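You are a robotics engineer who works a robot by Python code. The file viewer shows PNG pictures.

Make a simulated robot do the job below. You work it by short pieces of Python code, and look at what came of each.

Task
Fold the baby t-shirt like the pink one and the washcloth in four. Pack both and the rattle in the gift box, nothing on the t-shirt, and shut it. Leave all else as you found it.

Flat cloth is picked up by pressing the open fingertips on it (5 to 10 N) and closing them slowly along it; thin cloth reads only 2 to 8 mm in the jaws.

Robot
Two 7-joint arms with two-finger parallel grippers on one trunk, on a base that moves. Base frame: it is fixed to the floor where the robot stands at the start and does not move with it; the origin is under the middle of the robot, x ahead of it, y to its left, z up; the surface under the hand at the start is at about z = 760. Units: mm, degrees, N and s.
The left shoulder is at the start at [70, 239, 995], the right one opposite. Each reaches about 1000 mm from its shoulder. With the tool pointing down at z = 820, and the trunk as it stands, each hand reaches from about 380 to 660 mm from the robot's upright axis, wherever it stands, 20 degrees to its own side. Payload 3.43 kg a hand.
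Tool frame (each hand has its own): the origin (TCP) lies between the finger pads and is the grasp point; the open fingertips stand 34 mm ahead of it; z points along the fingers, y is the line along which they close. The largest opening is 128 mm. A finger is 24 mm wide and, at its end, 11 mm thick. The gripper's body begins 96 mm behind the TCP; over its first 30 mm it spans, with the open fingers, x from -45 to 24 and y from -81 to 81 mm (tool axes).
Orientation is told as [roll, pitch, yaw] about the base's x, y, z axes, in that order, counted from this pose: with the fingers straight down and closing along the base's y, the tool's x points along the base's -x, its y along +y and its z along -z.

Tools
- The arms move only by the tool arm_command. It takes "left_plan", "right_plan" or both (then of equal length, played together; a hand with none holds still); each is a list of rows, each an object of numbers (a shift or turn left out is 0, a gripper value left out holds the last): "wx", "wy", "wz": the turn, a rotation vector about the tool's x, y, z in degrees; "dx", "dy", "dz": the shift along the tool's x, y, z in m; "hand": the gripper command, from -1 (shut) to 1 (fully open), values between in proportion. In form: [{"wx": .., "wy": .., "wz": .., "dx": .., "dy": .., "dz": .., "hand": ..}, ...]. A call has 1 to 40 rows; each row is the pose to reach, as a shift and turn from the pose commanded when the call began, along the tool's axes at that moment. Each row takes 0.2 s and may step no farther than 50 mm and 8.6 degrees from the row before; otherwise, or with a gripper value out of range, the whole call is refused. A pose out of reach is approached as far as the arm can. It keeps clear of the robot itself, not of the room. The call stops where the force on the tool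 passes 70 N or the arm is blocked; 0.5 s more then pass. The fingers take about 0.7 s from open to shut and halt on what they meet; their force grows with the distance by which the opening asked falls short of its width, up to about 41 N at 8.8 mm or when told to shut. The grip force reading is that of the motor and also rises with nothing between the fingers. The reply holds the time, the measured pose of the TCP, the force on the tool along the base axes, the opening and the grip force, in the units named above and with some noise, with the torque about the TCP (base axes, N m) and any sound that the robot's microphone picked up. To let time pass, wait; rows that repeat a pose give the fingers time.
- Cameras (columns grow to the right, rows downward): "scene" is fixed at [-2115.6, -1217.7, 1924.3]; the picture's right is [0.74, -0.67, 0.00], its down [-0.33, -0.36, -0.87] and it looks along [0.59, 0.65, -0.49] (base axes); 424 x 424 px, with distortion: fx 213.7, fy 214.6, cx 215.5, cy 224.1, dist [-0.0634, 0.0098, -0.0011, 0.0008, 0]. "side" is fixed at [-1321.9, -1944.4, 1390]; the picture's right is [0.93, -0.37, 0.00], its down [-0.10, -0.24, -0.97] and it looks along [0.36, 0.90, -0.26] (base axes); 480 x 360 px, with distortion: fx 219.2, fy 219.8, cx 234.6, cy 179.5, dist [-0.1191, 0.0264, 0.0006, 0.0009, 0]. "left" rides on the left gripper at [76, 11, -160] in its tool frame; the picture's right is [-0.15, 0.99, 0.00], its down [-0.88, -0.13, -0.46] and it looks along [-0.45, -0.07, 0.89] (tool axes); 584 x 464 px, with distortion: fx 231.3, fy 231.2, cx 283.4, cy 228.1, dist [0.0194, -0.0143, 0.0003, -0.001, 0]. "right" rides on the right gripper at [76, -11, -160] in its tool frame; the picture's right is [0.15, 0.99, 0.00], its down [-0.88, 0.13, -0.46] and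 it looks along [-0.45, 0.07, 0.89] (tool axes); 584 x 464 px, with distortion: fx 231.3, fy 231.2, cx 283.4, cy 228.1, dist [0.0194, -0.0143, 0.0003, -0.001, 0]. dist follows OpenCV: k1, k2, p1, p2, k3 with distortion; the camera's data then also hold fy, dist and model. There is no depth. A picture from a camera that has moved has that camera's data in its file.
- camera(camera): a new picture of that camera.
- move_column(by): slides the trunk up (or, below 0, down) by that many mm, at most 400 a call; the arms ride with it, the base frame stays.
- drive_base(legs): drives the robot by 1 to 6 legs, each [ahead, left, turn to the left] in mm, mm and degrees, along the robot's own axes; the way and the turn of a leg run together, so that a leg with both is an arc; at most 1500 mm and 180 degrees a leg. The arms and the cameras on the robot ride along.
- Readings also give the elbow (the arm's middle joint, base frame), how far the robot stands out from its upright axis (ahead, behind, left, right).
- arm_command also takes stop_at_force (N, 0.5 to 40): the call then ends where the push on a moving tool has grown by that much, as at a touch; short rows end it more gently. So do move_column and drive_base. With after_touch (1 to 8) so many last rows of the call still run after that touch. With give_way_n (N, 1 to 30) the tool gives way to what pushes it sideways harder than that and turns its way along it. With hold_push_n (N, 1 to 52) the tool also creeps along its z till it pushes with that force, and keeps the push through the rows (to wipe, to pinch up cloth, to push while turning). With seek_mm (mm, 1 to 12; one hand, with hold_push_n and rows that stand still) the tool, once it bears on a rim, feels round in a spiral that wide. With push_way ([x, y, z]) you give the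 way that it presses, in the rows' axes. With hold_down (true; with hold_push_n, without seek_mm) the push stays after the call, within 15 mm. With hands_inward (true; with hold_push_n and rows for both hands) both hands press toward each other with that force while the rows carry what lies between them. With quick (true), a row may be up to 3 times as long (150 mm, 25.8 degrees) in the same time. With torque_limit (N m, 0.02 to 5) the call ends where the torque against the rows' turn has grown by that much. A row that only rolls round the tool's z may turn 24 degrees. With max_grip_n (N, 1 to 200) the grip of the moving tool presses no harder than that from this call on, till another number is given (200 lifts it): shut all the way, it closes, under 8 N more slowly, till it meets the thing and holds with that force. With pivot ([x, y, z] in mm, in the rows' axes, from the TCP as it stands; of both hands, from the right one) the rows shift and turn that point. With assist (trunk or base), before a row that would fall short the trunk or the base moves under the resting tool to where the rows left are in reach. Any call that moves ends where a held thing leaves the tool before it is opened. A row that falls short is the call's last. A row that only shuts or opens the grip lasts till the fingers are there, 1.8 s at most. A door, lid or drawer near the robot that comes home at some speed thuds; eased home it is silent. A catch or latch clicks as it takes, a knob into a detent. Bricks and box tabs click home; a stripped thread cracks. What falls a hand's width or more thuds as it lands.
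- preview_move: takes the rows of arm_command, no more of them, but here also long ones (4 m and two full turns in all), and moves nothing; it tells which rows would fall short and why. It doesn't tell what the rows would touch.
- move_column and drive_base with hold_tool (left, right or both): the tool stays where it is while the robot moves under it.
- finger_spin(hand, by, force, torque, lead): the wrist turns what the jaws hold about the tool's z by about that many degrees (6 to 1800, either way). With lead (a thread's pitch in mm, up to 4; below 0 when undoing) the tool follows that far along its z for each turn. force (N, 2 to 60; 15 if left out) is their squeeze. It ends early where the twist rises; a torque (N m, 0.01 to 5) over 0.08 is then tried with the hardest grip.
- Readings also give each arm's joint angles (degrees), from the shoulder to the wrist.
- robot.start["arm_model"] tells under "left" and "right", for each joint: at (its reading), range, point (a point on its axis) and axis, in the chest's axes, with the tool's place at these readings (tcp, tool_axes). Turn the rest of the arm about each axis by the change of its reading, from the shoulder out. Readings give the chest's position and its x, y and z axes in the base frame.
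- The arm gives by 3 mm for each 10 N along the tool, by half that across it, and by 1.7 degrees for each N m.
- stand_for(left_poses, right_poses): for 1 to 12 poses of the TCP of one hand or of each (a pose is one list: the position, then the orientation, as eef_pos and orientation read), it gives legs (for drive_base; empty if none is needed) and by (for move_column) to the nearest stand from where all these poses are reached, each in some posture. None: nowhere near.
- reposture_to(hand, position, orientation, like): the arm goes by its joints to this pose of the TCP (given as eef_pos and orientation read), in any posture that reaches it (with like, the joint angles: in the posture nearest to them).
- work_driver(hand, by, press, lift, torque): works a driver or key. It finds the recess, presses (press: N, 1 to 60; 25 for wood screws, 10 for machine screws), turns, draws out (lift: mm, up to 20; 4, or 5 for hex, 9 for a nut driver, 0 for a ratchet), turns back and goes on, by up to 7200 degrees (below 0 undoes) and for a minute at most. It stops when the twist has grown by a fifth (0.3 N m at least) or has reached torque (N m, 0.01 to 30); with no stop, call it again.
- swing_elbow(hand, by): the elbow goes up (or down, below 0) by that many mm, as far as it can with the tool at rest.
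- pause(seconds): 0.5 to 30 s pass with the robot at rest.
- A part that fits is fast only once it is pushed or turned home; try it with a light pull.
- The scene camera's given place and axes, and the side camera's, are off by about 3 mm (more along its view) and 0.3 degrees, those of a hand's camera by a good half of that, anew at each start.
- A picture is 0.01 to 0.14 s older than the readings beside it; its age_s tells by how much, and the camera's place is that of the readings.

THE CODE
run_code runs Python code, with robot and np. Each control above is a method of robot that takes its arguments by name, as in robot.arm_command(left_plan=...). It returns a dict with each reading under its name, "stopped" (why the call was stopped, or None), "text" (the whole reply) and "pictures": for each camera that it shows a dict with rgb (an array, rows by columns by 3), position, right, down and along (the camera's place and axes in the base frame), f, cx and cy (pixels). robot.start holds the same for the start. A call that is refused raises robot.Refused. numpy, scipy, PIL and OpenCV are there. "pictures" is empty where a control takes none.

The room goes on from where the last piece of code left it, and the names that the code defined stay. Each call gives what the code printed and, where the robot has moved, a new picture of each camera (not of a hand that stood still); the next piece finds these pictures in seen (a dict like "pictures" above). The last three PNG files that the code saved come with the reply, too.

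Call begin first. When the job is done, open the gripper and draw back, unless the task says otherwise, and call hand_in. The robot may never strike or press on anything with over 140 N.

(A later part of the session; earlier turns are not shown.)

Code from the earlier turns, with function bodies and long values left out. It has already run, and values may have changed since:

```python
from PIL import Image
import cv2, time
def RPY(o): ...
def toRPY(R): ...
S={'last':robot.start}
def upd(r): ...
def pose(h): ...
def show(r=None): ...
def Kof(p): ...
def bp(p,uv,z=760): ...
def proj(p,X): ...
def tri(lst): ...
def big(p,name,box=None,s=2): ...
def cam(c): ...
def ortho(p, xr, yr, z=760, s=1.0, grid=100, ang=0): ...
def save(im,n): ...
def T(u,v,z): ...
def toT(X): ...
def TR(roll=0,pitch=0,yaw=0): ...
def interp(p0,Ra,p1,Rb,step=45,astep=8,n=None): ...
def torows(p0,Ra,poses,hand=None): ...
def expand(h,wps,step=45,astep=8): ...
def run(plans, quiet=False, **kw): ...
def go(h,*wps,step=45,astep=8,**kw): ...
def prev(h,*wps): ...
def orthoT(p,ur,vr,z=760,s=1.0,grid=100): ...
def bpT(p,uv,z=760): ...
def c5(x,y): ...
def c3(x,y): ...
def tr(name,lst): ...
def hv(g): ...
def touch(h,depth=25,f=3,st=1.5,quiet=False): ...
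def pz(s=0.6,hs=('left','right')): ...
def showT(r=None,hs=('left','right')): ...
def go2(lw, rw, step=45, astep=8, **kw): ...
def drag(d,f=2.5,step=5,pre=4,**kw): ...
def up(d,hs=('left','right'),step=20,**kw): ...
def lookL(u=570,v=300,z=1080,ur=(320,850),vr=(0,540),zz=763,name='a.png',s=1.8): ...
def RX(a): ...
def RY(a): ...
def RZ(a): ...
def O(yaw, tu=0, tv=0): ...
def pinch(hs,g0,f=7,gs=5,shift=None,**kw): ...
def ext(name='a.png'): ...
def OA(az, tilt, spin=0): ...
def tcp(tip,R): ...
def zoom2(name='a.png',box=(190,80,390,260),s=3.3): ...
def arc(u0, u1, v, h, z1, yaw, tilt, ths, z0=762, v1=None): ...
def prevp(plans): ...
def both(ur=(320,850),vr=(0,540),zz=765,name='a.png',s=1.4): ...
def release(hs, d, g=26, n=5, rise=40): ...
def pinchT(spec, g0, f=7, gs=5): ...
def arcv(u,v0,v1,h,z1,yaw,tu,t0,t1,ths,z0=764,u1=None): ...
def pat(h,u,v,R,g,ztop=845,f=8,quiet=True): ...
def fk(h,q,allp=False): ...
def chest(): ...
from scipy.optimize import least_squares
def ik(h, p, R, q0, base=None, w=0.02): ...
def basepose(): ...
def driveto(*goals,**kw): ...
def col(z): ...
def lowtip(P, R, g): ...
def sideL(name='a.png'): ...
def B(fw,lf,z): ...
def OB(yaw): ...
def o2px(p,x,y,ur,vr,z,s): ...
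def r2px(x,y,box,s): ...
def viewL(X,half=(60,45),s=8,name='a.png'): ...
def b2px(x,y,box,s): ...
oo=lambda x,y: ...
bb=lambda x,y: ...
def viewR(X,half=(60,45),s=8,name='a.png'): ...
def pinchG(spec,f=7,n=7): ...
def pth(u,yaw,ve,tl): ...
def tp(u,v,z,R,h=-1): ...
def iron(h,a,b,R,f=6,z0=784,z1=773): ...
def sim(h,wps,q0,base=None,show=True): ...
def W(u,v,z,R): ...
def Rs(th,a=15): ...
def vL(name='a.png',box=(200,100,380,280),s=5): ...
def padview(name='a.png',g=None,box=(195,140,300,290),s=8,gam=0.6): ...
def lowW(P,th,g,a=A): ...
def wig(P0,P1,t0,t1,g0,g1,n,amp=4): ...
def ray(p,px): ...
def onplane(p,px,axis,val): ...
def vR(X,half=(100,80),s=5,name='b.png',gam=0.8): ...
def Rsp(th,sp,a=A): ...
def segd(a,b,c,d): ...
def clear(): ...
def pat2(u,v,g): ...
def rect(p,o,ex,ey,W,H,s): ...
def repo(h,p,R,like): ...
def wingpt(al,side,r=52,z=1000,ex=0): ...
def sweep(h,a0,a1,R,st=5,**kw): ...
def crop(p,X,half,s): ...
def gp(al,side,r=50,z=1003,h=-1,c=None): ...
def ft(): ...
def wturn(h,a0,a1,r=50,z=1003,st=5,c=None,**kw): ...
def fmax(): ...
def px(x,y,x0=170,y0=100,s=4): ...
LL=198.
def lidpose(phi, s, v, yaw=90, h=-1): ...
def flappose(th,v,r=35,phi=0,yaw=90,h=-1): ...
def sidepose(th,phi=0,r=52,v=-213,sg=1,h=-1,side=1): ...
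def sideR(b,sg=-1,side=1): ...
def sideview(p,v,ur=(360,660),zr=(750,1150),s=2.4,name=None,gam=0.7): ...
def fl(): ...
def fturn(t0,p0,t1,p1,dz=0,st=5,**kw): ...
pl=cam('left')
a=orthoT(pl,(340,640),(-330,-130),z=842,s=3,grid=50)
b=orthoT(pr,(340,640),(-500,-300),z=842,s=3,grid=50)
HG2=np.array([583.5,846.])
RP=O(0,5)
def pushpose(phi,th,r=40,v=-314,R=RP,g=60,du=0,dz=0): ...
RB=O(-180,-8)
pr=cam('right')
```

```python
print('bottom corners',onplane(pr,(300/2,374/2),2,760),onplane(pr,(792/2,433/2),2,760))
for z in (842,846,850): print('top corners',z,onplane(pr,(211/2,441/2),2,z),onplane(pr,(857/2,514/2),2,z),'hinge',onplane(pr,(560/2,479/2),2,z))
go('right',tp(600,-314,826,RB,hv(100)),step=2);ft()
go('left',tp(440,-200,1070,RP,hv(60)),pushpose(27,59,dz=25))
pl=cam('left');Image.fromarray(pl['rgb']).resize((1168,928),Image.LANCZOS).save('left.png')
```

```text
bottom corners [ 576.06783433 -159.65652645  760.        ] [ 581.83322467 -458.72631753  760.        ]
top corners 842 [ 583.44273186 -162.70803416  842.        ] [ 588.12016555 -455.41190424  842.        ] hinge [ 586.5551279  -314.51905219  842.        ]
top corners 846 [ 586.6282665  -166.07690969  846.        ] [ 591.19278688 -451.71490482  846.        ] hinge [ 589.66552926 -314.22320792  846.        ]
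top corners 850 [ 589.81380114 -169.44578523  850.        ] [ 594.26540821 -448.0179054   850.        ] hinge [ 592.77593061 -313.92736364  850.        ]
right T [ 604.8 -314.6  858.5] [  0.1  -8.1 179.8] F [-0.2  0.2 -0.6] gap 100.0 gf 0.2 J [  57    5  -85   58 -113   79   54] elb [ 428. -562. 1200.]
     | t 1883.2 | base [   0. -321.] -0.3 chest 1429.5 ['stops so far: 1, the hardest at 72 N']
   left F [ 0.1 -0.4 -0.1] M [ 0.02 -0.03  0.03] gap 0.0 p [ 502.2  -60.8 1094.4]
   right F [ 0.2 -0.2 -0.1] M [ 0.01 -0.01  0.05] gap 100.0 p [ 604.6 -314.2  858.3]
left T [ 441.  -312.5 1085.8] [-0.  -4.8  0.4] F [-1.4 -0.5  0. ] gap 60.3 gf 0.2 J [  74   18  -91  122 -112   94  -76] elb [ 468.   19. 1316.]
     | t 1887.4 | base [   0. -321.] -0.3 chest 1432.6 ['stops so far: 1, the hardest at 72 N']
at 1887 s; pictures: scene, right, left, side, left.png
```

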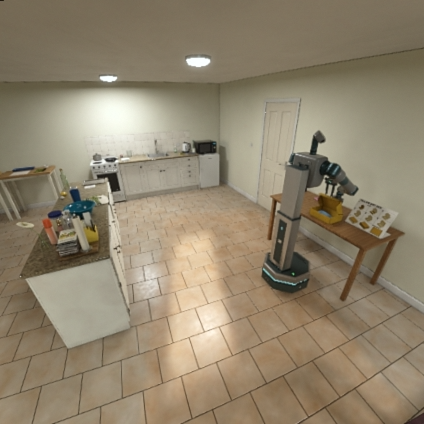

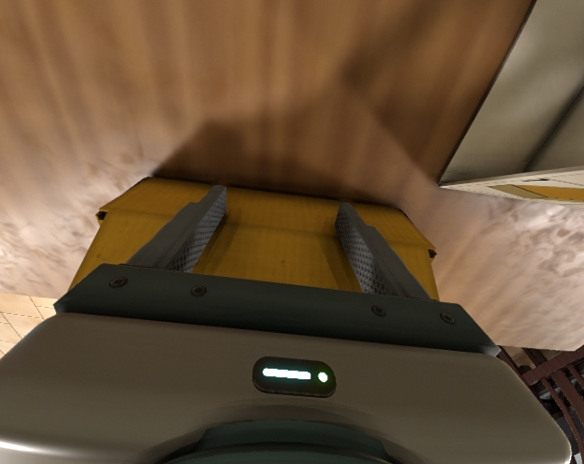

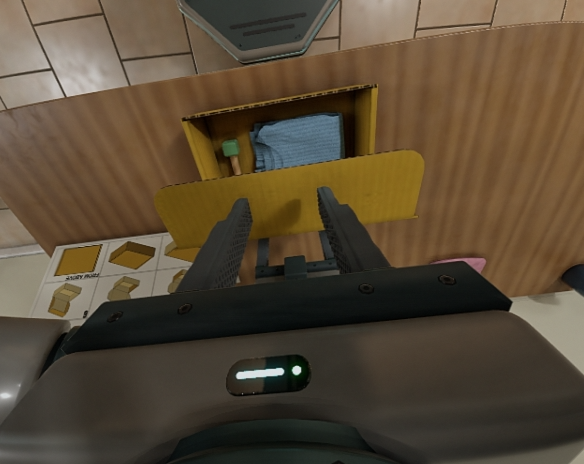

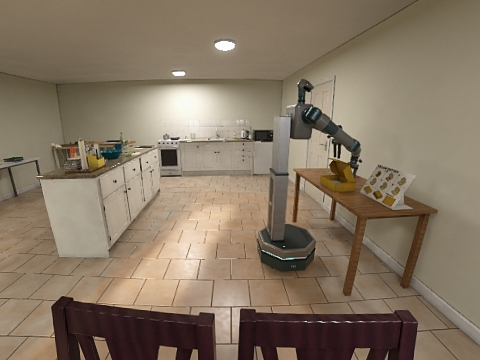

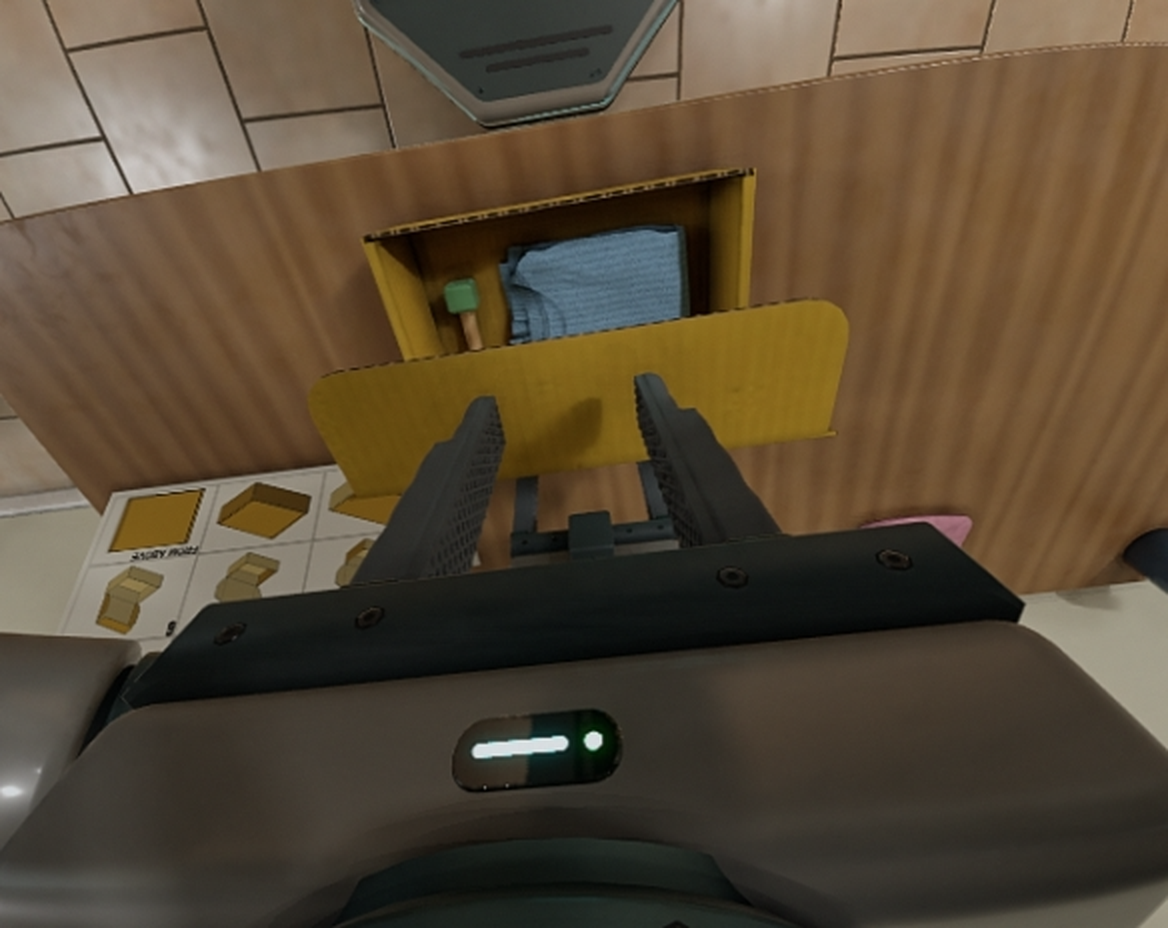

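```python
def overlay(p,phi,th,H=None,name='left.png',box=(140,70,440,270),s=4,wall=None):
    H=HG2 if H is None else H
    a=np.radians(phi);b=np.radians(phi+th)
    c=H+LL*np.array([-np.sin(a),np.cos(a)]);t=c+76*np.array([-np.sin(b),np.cos(b)])
    x0,y0,x1,y1=box
    im=np.array(Image.fromarray((255*(p['rgb'][y0:y1,x0:x1]/255)**0.8).astype(np.uint8)).resize(((x1-x0)*s,(y1-y0)*s),Image.LANCZOS))
    def mk(X,col):
        q=proj(p,X)[0];cv2.circle(im,(int((q[0]-x0+.5)*s),int((q[1]-y0+.5)*s)),2,col,-1)
    for v in np.linspace(-183,-445,9): mk(T(c[0],v,c[1]),(255,0,0))
    for v in np.linspace(-208,-420,9): mk(T(t[0],v,t[1]),(0,0,255))
    if wall is not None:
        for v in np.linspace(-166,-463,9): mk(T(wall,v,845),(0,255,255))
    save(im,name)
HG2=np.array([585.,846.])
print('front corners',onplane(pl,(756/2,170/2),2,845),onplane(pl,(362/2,239/2),2,845))
for z in (1018,1022,1026): print(z,'crease',onplane(pl,(828/2,435/2),2,z),onplane(pl,(356/2,497/2),2,z),'tip',onplane(pl,(790/2,302/2),2,z+4),onplane(pl,(350/2,371/2),2,z+4))
overlay(pl,27,59,wall=375)
```

```text
front corners [ 373.13456696 -164.0058475   845.        ] [ 376.94195659 -461.5693191   845.        ]
1018 crease [ 495.23416959 -177.18557645 1018.        ] [ 497.44652361 -446.99612896 1018.        ] tip [ 417.98061912 -207.79238362 1022.        ] [ 421.02321509 -418.45563683 1022.        ]
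1022 crease [ 492.62730061 -179.49363928 1022.        ] [ 494.79950302 -444.40744855 1022.        ] tip [ 416.75354093 -209.5773643  1026.        ] [ 419.73989668 -416.3466572  1026.        ]
1026 crease [ 490.02043164 -181.80170211 1026.        ] [ 492.15248243 -441.81876815 1026.        ] tip [ 415.52646274 -211.36234499 1030.        ] [ 418.45657827 -414.23767756 1030.        ]
at 1887 s; pictures: left.png
```

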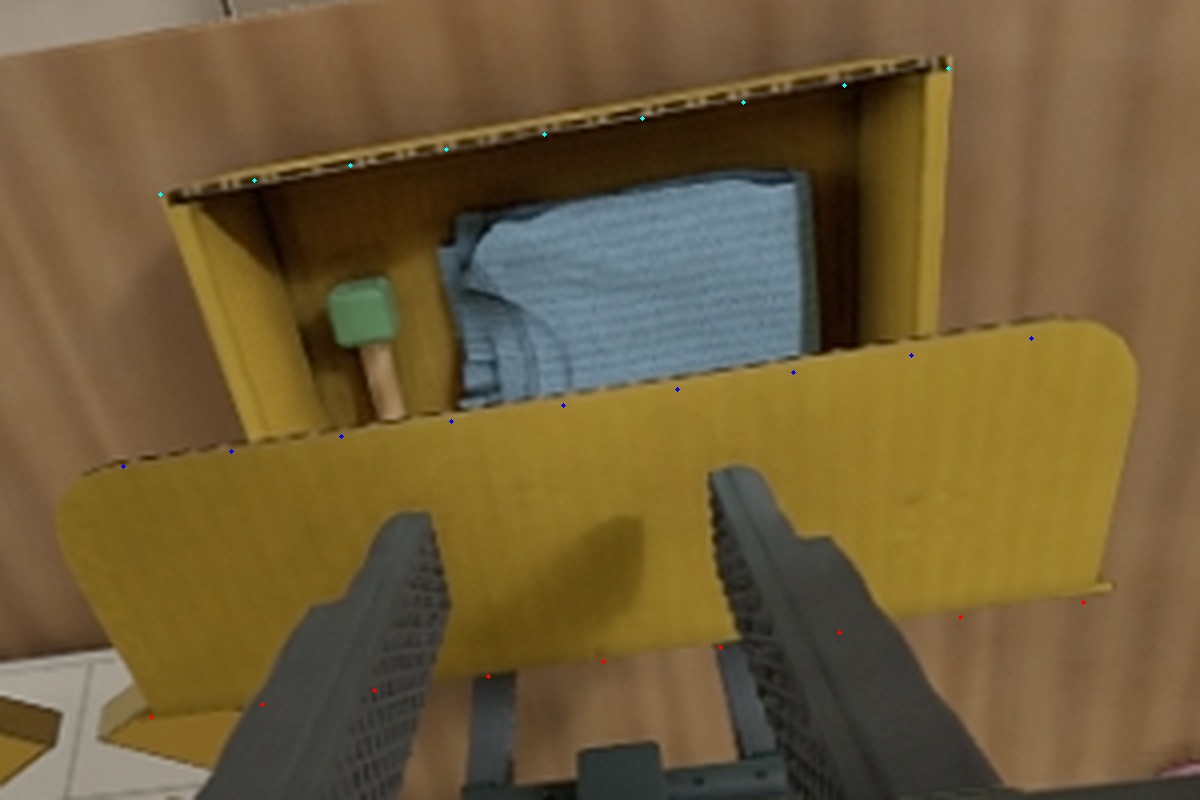

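```python
def push(a,b,r=40,st=3,**kw):
    n=int(np.ceil(max(abs(b[0]-a[0])*1.6,abs(b[0]+b[1]-a[0]-a[1]),1)/st))
    rows=[pushpose(ph,t,r=r,v=-313) for ph,t in zip(np.linspace(a[0],b[0],n+1)[1:],np.linspace(a[1],b[1],n+1)[1:])]
    rr=run({'left':rows},quiet=True,**kw);print(b,rr['stopped']);ft();return rr
go('left',pushpose(27.5,59,v=-313,dz=3),step=4);ft()
cur=(27.5,59)
for nxt in ((30,64),(35,72),(42,80)):
    rr=push(cur,nxt);cur=nxt
    if rr['stopped'] or fmax()>12: break
pl=cam('left');overlay(pl,*cur,wall=375,box=(130,90,440,290))
```

```text
left T [ 444.7 -314.4 1061.7] [ 0.1 -5.4 -0.2] F [-0.5 -0.7  0.2] gap 60.3 gf 0.1 J [  72   18  -93  121 -115   93  -77] elb [ 465.   22. 1302.]
     | t 1889.0 | base [   0. -321.] -0.3 chest 1432.6 ['stops so far: 1, the hardest at 72 N']
   left F [-0.   0.2  0. ] M [-0.04  0.02 -0.02] gap 60.3 p [ 444.5 -314.5 1061.3]
   right F [ 0.1 -0.   0.2] M [ 0.02  0.03 -0.02] gap 100.0 p [ 604.6 -314.9  858.4]
(30, 64) None
   left F [ 0.1 -0.3  0.4] M [-0.01  0.02  0.03] gap 60.3 p [ 436.3 -313.7 1050.5]
   right F [ 0.1 -0.2 -0.3] M [-0.01  0.01  0.01] gap 100.0 p [ 604.5 -314.8  858.4]
(35, 72) None
   left F [-0.9 -0.5  1.3] M [-0.    0.01  0.02] gap 60.3 p [ 420.6 -313.7 1032. ]
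   right F [ 0.  -0.  -0.2] M [-0.01 -0.03  0.03] gap 100.0 p [ 604.6 -314.9  858.4]
(42, 80) None
   left F [-2.  -1.1  2.5] M [0.04 0.04 0.02] gap 60.2 p [ 403.6 -313.4 1005.5]
   right F [ 0.8 -0.5  0.2] M [-0.02 -0.05  0.02] gap 100.0 p [ 604.6 -314.9  858.5]
at 1895 s; pictures: scene, left, side, left.png
```

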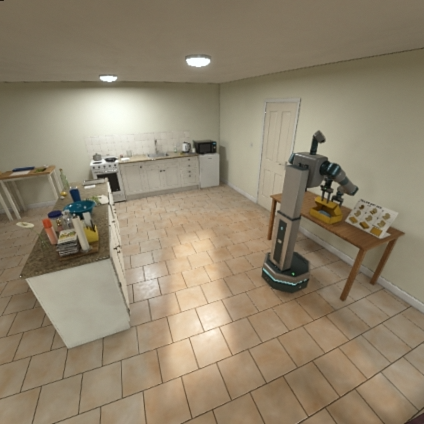

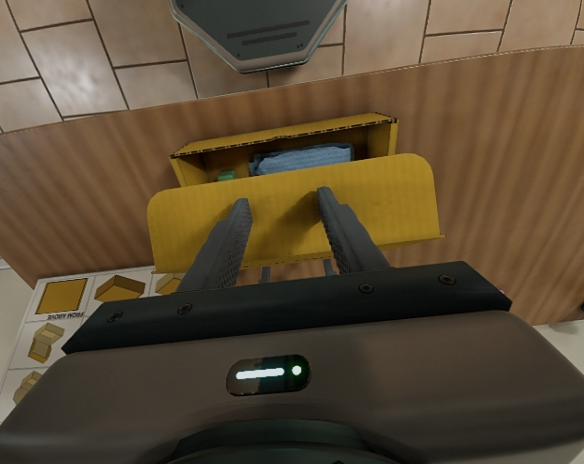

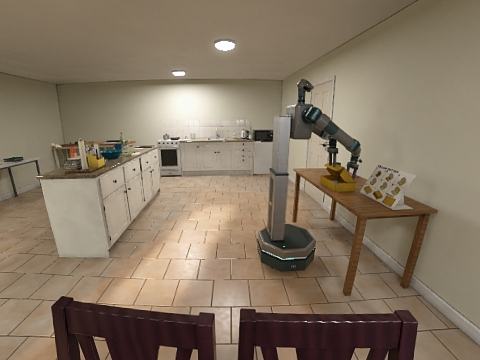

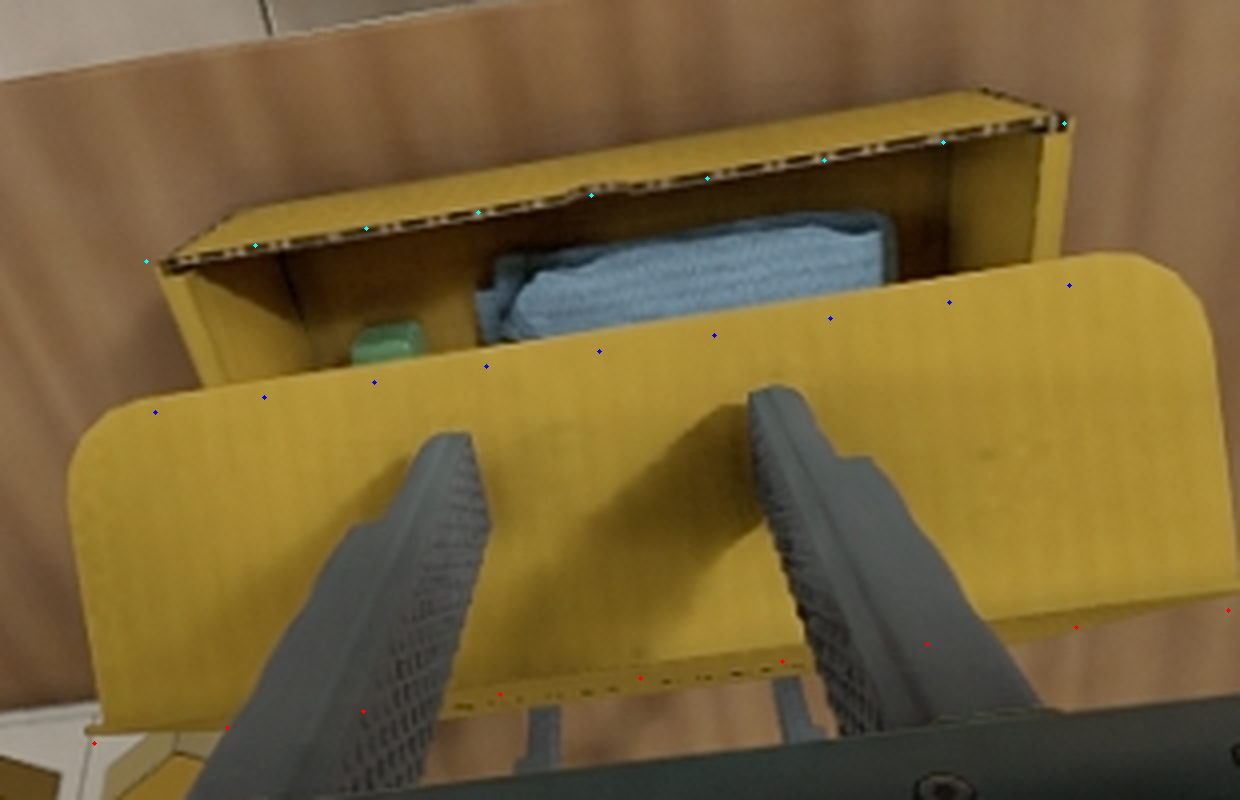

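```python
for nxt in ((48,88),(54,95),(60,100)):
    rr=push(cur,nxt);cur=nxt
    if rr['stopped'] or fmax()>14: break
pl=cam('left');overlay(pl,*cur,wall=375,box=(130,100,450,300))
```

```text
(48, 88) None
   left F [-2.8 -0.5  3.1] M [0.07 0.07 0.06] gap 60.2 p [ 394.3 -311.4  983.2]
   right F [1.5 0.  0.1] M [ 0.03 -0.05  0.1 ] gap 100.0 p [ 604.7 -314.8  858.5]
(54, 95) None
   left F [-3.3  0.   2. ] M [0.05 0.07 0.06] gap 60.3 p [ 389.  -314.2  957.6]
   right F [ 3.4  0.1 -0.4] M [-0.01 -0.12  0.07] gap 100.0 p [ 604.7 -314.9  858.6]
(60, 100) None
   left F [-0.9  0.   0.9] M [ 0.01 -0.01  0.02] gap 60.3 p [ 385.7 -312.9  940.2]
   right F [ 1.8 -0.  -0.4] M [-0.01 -0.03  0.03] gap 100.0 p [ 603.6 -315.   858.3]
at 1901 s; pictures: scene, left, side, left.png
```

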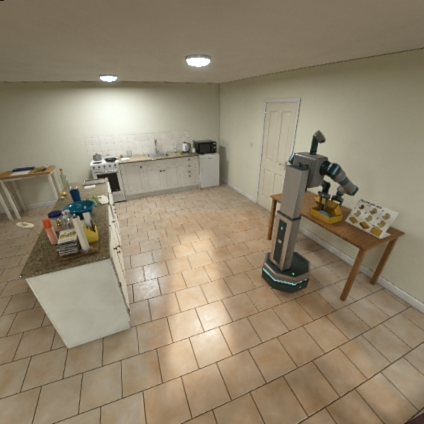

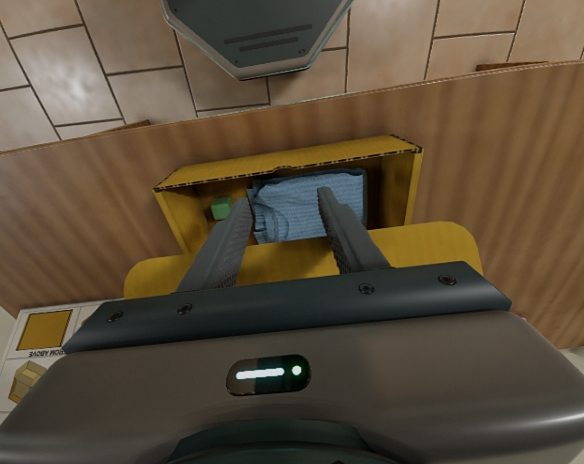

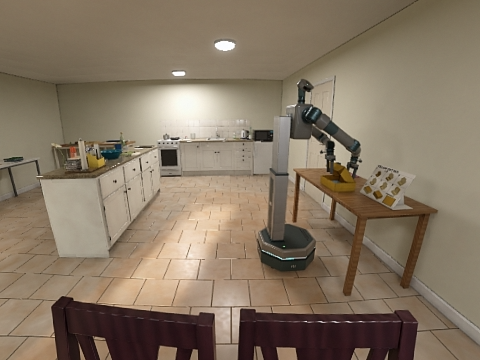

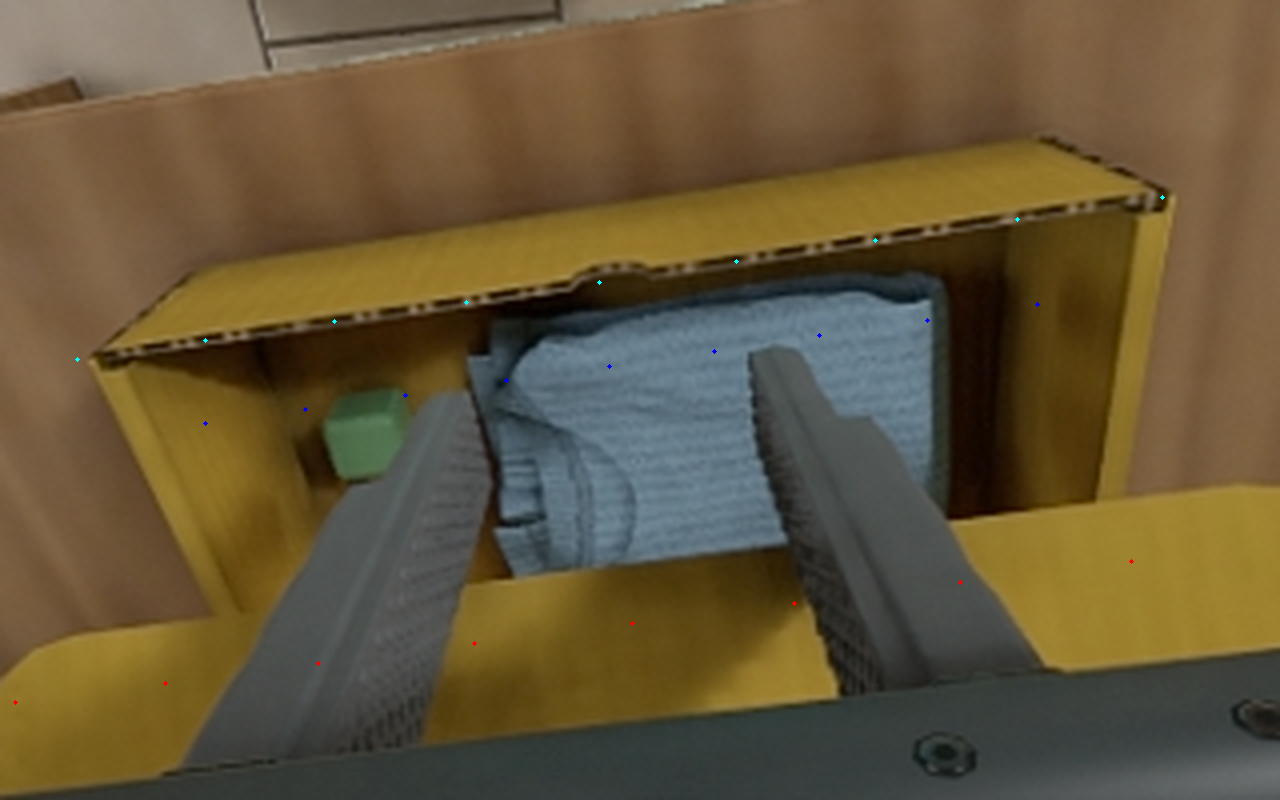

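```python
p,R=pose('left')
go('left',(p+T(-30,0,10),R),step=5);ft()
go('left',(p+T(-35,0,150),R),step=20)
go('left',tp(450,-313,1075,O(90,-5),hv(75)))
pl=cam('left')
Image.fromarray(pl['rgb']).resize((1168,928),Image.LANCZOS).save('left.png')
pr=cam('right');Image.fromarray(pr['rgb']).resize((1168,928),Image.LANCZOS).save('right.png')
```

```text
left T [ 356.2 -311.7  949.7] [-0.5 -5.  -0.2] F [-1.  -0.5  0.3] gap 60.3 gf 0.1 J [  60   17 -104  123 -132   90  -69] elb [ 428.   13. 1210.]
     | t 1903.3 | base [   0. -321.] -0.3 chest 1432.4 ['stops so far: 1, the hardest at 72 N']
   left F [-0.2 -0.1 -0.1] M [-0.02  0.    0.03] gap 60.3 p [ 356.3 -311.9  949.8]
   right F [ 1.   0.  -0.3] M [ 0.   -0.07 -0.02] gap 100.0 p [ 603.4 -314.9  858.3]
left T [ 348.7 -313.4 1090.9] [-0.1 -5.1 -0.1] F [ 0.2 -0.4 -0.4] gap 60.3 gf 0.0 J [  73   14  -95  135 -112   98  -59] elb [ 474.  -12. 1307.]
     | t 1906.0 | base [   0. -321.] -0.3 chest 1427.1 ['stops so far: 1, the hardest at 72 N']
left T [ 454.1 -313.2 1109.1] [ 5.4 -0.2 89.8] F [0.1 0.3 0.4] gap 75.3 gf 0.1 J [  72   18  -83  115 -100   98    5] elb [ 467.   22. 1304.]
     | t 1908.9 | base [   0. -321.] -0.3 chest 1430.3 ['stops so far: 1, the hardest at 72 N']
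at 1909 s; pictures: scene, left, side, left.png, right.png
```

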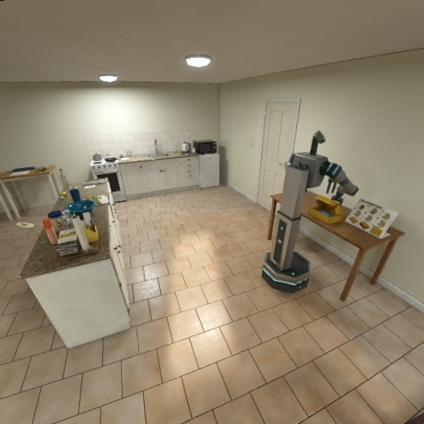

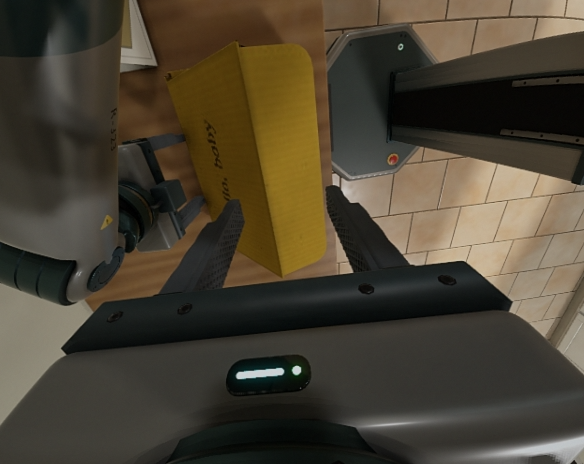

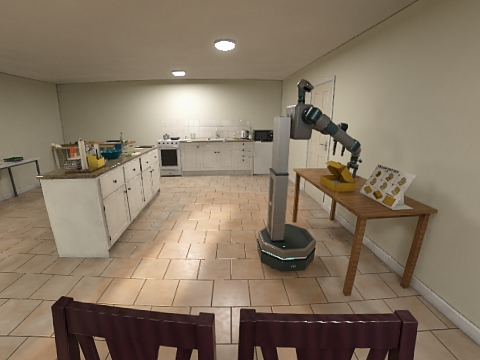

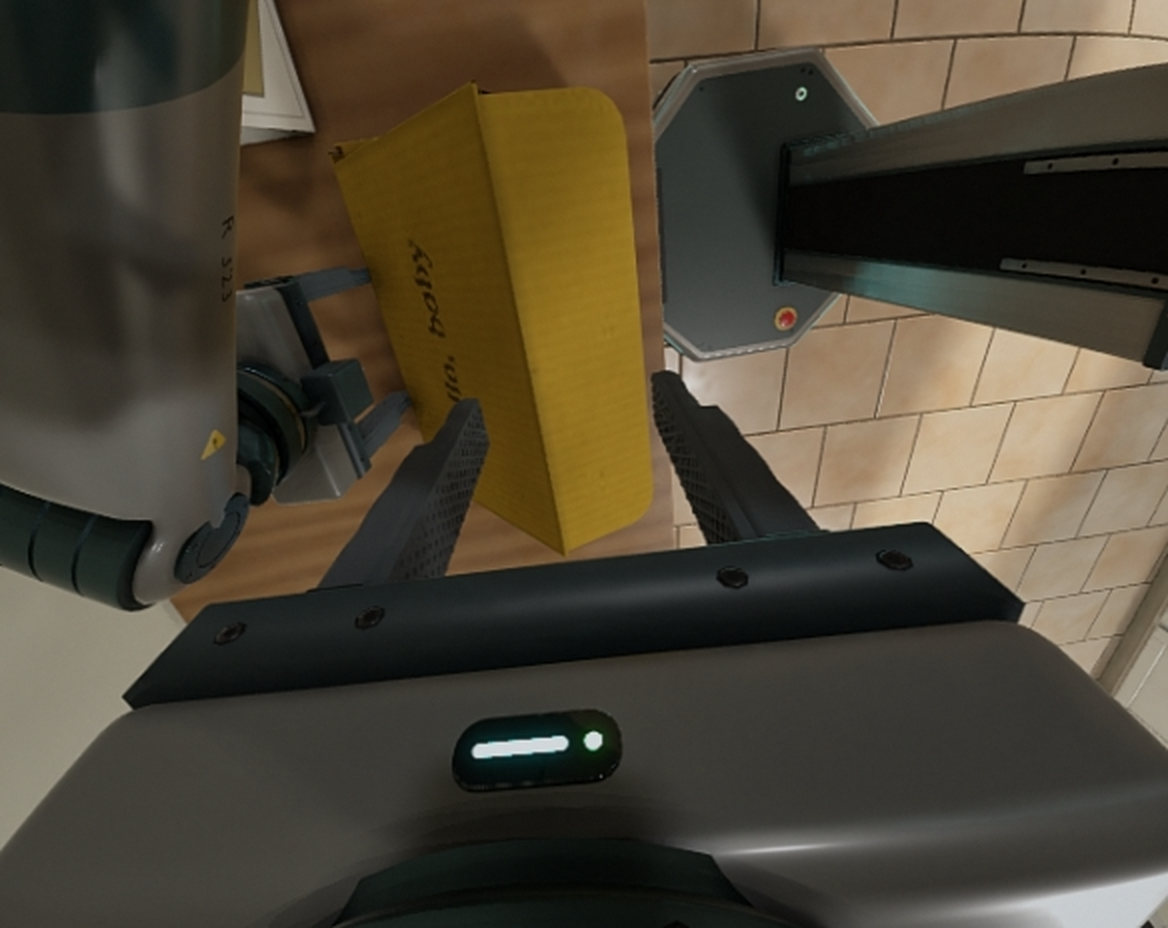

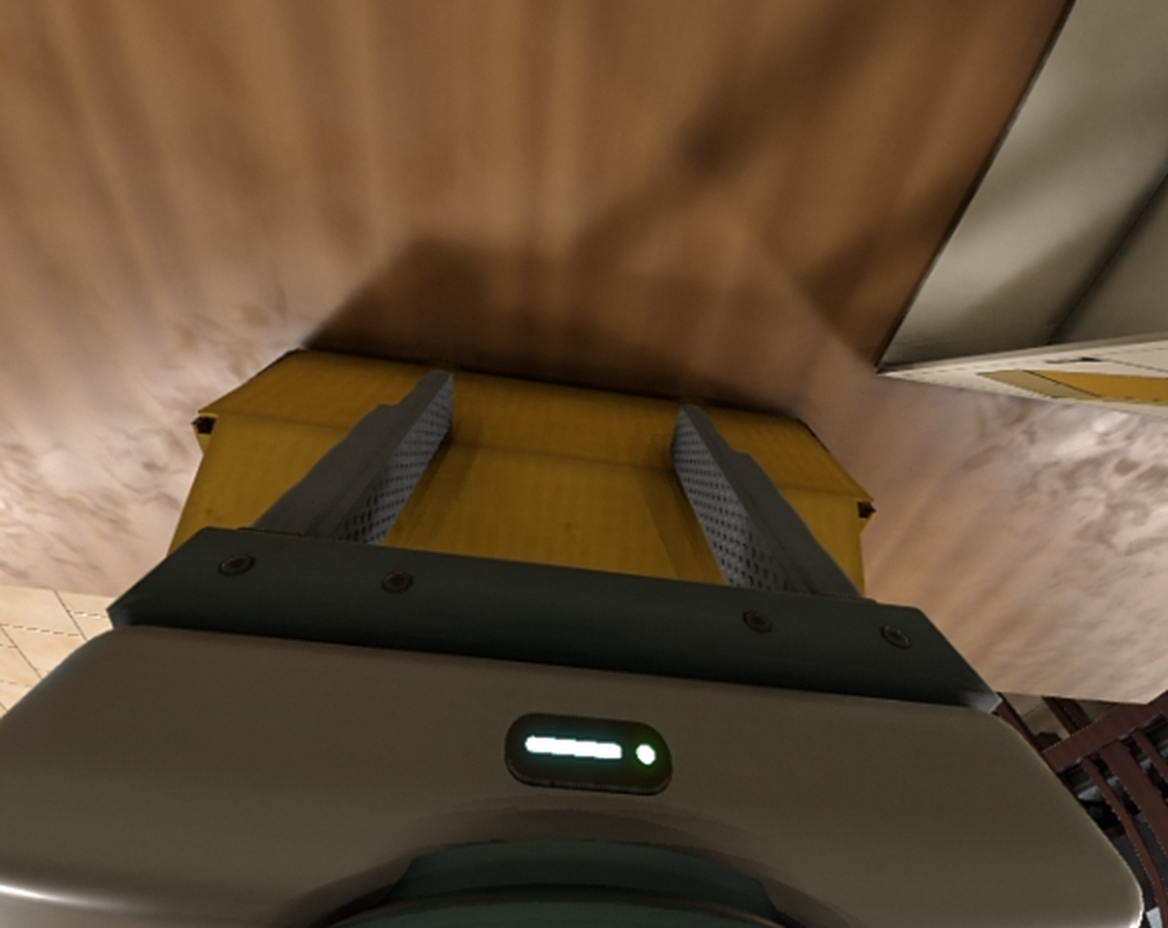

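```python
def fitlid(p,cpx,tpx,H=None):
    H=HG2 if H is None else H
    def d(px,P):
        o=toT(np.array(p['position']));r=toT(ray(p,[px])[0]);r2=np.array([r[0],r[2]]);r2/=np.linalg.norm(r2)
        w=P-np.array([o[0],o[2]]);return w[0]*r2[1]-w[1]*r2[0]
    def f(x):
        a=np.radians(x[0]);b=np.radians(x[0]+x[1])
        c=H+LL*np.array([-np.sin(a),np.cos(a)]);t=c+76*np.array([-np.sin(b),np.cos(b)])
        return [d(q,c) for q in cpx]+[d(q,t) for q in tpx]
    s=least_squares(f,[45,75]);return s.x,np.round(s.fun,1)
print('back wall',onplane(pr,(560/2,457/2),2,842),onplane(pr,(296/2,351/2),2,760),onplane(pr,(802/2,421/2),2,760))
print(fitlid(pl,[(478/2,97/2),(520/2,310/2),(565/2,552/2)],[(628/2,160/2),(641/2,310/2),(653/2,480/2)]))
go('left',tp(450,-272,1075,O(90,-5),hv(75)))
pl=cam('left');overlay(pl,37,67,box=(150,20,400,290))
```

```text
back wall [ 586.92719737 -313.15881905  842.        ] [ 578.01635857 -161.19125492  760.        ] [ 579.43675355 -460.2019837   760.        ]
(array([37.24760196, 71.24200213]), array([-0. , -0.4,  0.5,  0.5, -0.5, -0. ]))
left T [ 452.9 -272.3 1108.1] [ 4.7  0.  90.4] F [ 0.6 -0.   0.8] gap 75.3 gf 0.1 J [  72   24  -82  119 -100   98    4] elb [ 456.   62. 1307.]
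     | t 1909.8 | base [   0. -321.] -0.3 chest 1430.3 ['stops so far: 1, the hardest at 72 N']
at 1910 s; pictures: scene, left, side, left.png
```

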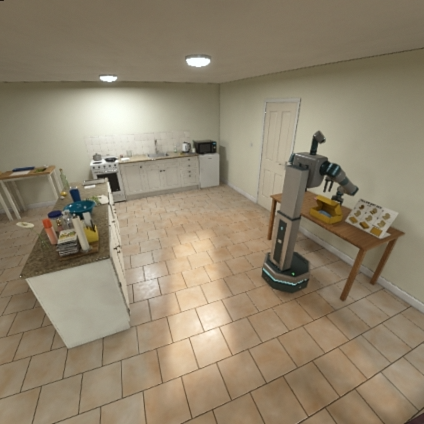

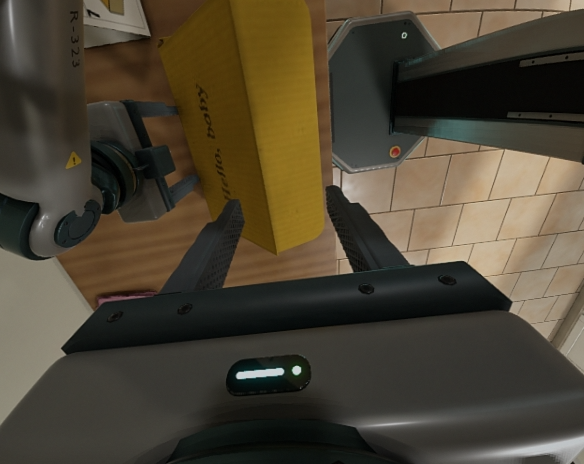

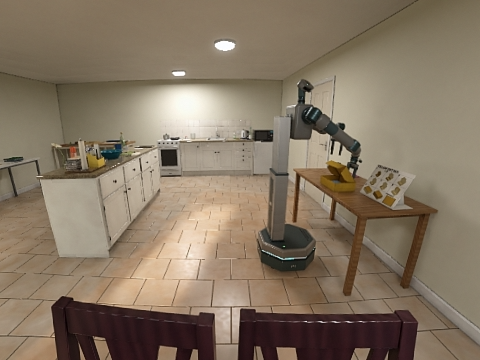

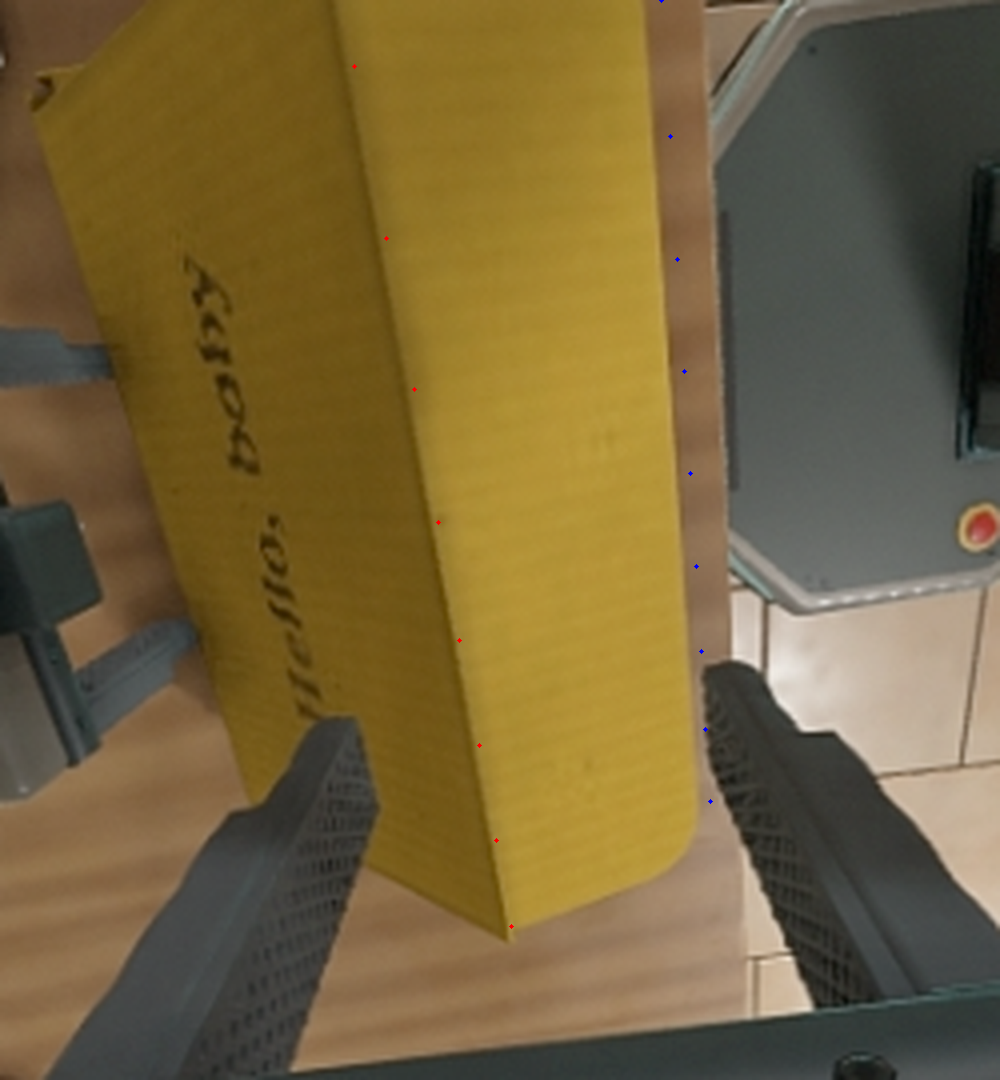

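```python
def pose2(phi,th,tau,r=35,G=75,v=-272,show=False):
    a=np.radians(phi);b=np.radians(phi+th);R=O(90,tau)
    E=HG2+LL*np.array([-np.sin(a),np.cos(a)])+r*np.array([-np.sin(b),np.cos(b)])+1.75*np.array([np.cos(b),np.sin(b)])
    tip=T(E[0],v,E[1])-G/2*R[:,1]
    B=toT(tip-G/2*R[:,1]);cl=(np.array([B[0],B[2]])-HG2)@np.array([np.cos(a),np.sin(a)])-1.75
    ft_=HG2+LL*np.array([-np.sin(a),np.cos(a)])+76*np.array([-np.sin(b),np.cos(b)])
    if show: print((phi,th,tau),'edge',np.round(E,1),'rear',np.round(B,1),'rear clearance %.1f'%cl,'flap tip',np.round(ft_,1))
    return (tcp(tip,R),R,hv(G))
PATH=[(37,71,-5),(41,79,-5),(46,87,-5),(50,93,-5),(55,100,-5),(60,100,0),(65,100,5),(69,100,9),(73,99,13)]
sim('left',[pose2(*x,show=True)[:2] for x in PATH],S['last']['left_joint angles'])
def push2(a,b,r=35,G=75,st=2.5,**kw):
    a=np.array(a,float);b=np.array(b,float)
    n=int(np.ceil(max(abs(b[0]-a[0])*1.6,abs(b[0]+b[1]-a[0]-a[1]),1)/st))
    rows=[pose2(*(a+(b-a)*k/n),r=r,G=G) for k in range(1,n+1)]
    rr=run({'left':rows},quiet=True,**kw);print(b,rr['stopped']);ft();return rr
w=pose2(*PATH[0])
go('left',(w[0]+[0,0,25],w[1],w[2]),step=20)
go('left',(w[0]+[0,0,2],w[1],w[2]),step=4);ft()
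cur=PATH[0]
for nxt in PATH[1:4]:
    rr=push2(cur,nxt);cur=nxt
    if rr['stopped'] or fmax()>12: break
pl=cam('left');overlay(pl,*cur[:2],wall=375,box=(170,10,400,290))
```

```text
(37, 71, -5) edge [432. 995.] rear [ 506.7 -272.   988.4] rear clearance 21.5 flap tip [393.6 980.6]
(41, 79, -5) edge [423.9 979.4] rear [ 498.6 -272.   972.9] rear clearance 16.3 flap tip [389.3 957.4]
(46, 87, -5) edge [415.8 961. ] rear [ 490.5 -272.   954.4] rear clearance 10.6 flap tip [387.  931.7]
(50, 93, -5) edge [410.9 946.4] rear [ 485.6 -272.   939.8] rear clearance 6.2 flap tip [387.6 912.6]
(55, 100, -5) edge [406.4 928.6] rear [ 481.1 -272.   922.1] rear clearance 1.0 flap tip [390.7 890.7]
(60, 100, 0) edge [399.9 912.7] rear [ 474.9 -272.   912.7] rear clearance 1.0 flap tip [387.5 873.6]
(65, 100, 5) edge [394.8 896.3] rear [ 469.5 -272.   902.9] rear clearance 1.0 flap tip [385.9 856.3]
(69, 100, 9) edge [391.8 882.9] rear [ 465.8 -272.   894.7] rear clearance 1.0 flap tip [385.6 842.4]
(73, 99, 13) edge [389.  869.5] rear [ 462.1 -272.   886.3] rear clearance 0.9 flap tip [385.1 828.6]
[ 472. -272. 1026.] [  66   23  -87  111 -108   92   -3] err 0.0 elb [ 443.   62. 1265.] wr [ 493. -272. 1261.]
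[ 464. -272. 1010.] [  65   24  -88  111 -110   91   -3] err 0.0 elb [ 438.   63. 1256.] wr [ 485. -272. 1245.]
[ 456. -272.  992.] [  63   24  -89  111 -112   90   -3] err 0.0 elb [ 433.   63. 1245.] wr [ 477. -272. 1227.]
[ 451. -272.  977.] [  62   23  -90  110 -113   89   -3] err 0.0 elb [ 428.   63. 1236.] wr [ 472. -272. 1212.]
[ 447. -272.  959.] [  60   23  -91  109 -115   87   -3] err 0.0 elb [ 423.   62. 1227.] wr [ 467. -272. 1194.]
[ 437. -272.  947.] [  59   24  -93  113 -123   87    1] err 0.0 elb [ 416.   64. 1217.] wr [ 437. -272. 1183.]
[ 429. -272.  933.] [  57   24  -95  115 -131   87    5] err 0.0 elb [ 409.   64. 1205.] wr [ 409. -272. 1169.]
[ 423. -272.  922.] [  55   24  -97  117 -137   88    7] err 0.0 elb [ 402.   64. 1195.] wr [ 387. -272. 1155.]
[ 418. -272.  911.] [  54   23 -100  118 -144   89   10] err 0.0 elb [ 395.   62. 1184.] wr [ 365. -272. 1141.]
left T [ 470.9 -270.6 1051.6] [ 4.9 -0.2 89.8] F [-0.4 -0.  -0.2] gap 75.3 gf 0.1 J [  68   24  -85  113 -106   94   -2] elb [ 444.   61. 1281.]
     | t 1911.2 | base [   0. -321.] -0.3 chest 1430.3 ['stops so far: 1, the hardest at 72 N']
left T [ 474.  -272.9 1028. ] [ 4.9 -0.2 89.8] F [0.9 0.6 0.2] gap 75.3 gf 0.0 J [  66   24  -87  111 -108   92   -3] elb [ 437.   63. 1268.]
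     | t 1912.9 | base [   0. -321.] -0.3 chest 1430.3 ['stops so far: 1, the hardest at 72 N']
   left F [-0.   0.   0.2] M [ 0.01  0.01 -0.04] gap 75.3 p [ 474.  -272.9 1027.8]
   right F [ 0.2  0.2 -0.2] M [ 0.01  0.01 -0.02] gap 100.0 p [ 603.7 -314.6  858.1]
[41. 79. -5.] None
   left F [-0.8 -0.   1.4] M [0.   0.06 0.  ] gap 75.2 p [ 463.9 -273.2 1008.6]
   right F [-0. -0. -0.] M [0.03 0.01 0.03] gap 100.0 p [ 603.7 -314.6  858.1]
[46. 87. -5.] None
   left F [-1.6 -0.3  1.9] M [-0.05  0.14  0.03] gap 75.3 p [ 455.4 -272.   992.6]
   right F [0.6 0.  0. ] M [-0.05 -0.05 -0.03] gap 100.0 p [ 603.8 -314.6  858.1]
[50. 93. -5.] None
   left F [-2.3 -0.6  2.4] M [0.03 0.18 0.03] gap 75.8 p [ 450.9 -271.3  976.7]
   right F [ 1.  -0.1 -0.2] M [-0.03 -0.05 -0.04] gap 100.0 p [ 603.8 -314.7  858.2]
at 1920 s; pictures: scene, left, side, left.png
```

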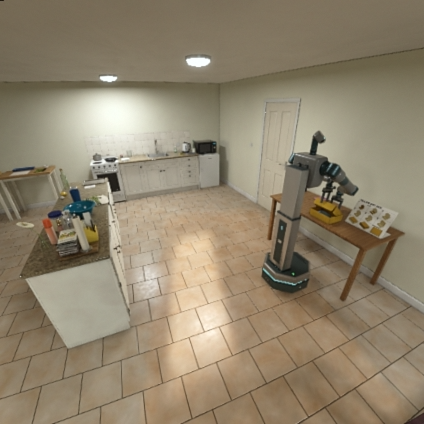

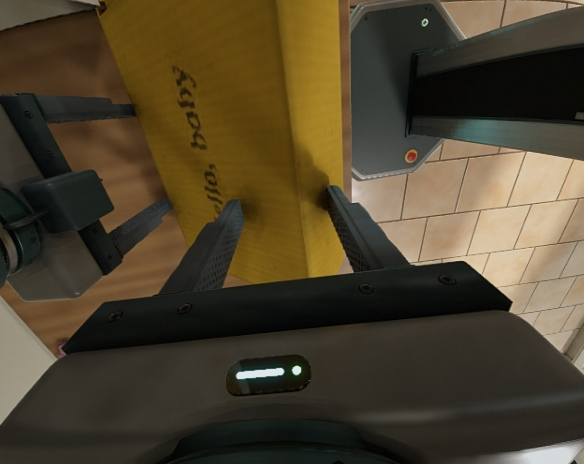

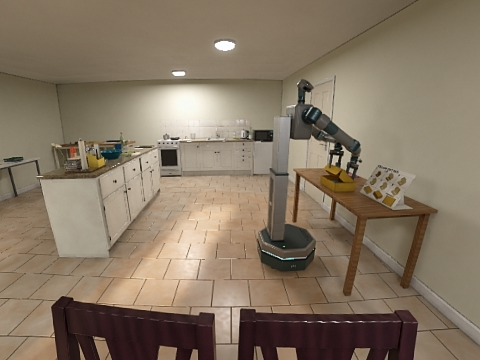

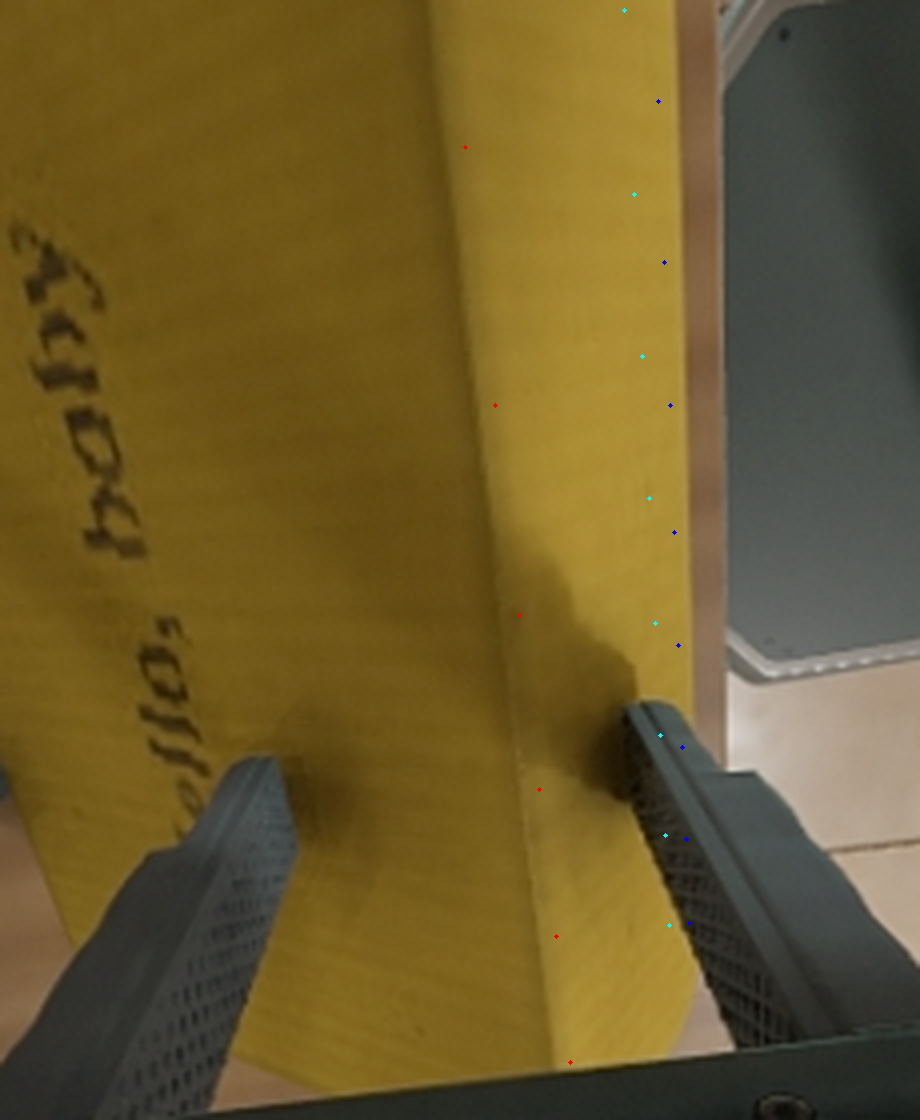

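```python
for nxt in PATH[4:7]:
    rr=push2(cur,nxt);cur=nxt
    if rr['stopped'] or fmax()>14: break
pl=cam('left');overlay(pl,*cur[:2],wall=375,box=(200,0,400,290))
```

```text
[ 55. 100.  -5.] None
   left F [-4.2  0.5  5.3] M [ 0.03 -0.05 -0.01] gap 75.6 p [ 446.5 -270.6  960.4]
   right F [ 1.7 -0.  -0.2] M [-0.   -0.09 -0.1 ] gap 100.0 p [ 603.8 -314.6  858.2]
[ 60. 100.   0.] None
   left F [-2.9  1.2  3.3] M [ 0.02 -0.08 -0.01] gap 75.6 p [ 437.6 -274.   945.8]
   right F [ 2.9  0.  -0.2] M [ 0.01 -0.09 -0.06] gap 100.0 p [ 604.2 -314.1  858.3]
[ 65. 100.   5.] None
   left F [-2.7 -0.7  2.8] M [ 0.02 -0.02  0.02] gap 76.0 p [ 430.2 -271.9  933.7]
   right F [ 2.2 -0.   0. ] M [ 0.01 -0.05 -0.09] gap 100.0 p [ 604.1 -314.4  858.2]
at 1926 s; pictures: scene, left, side, left.png
```

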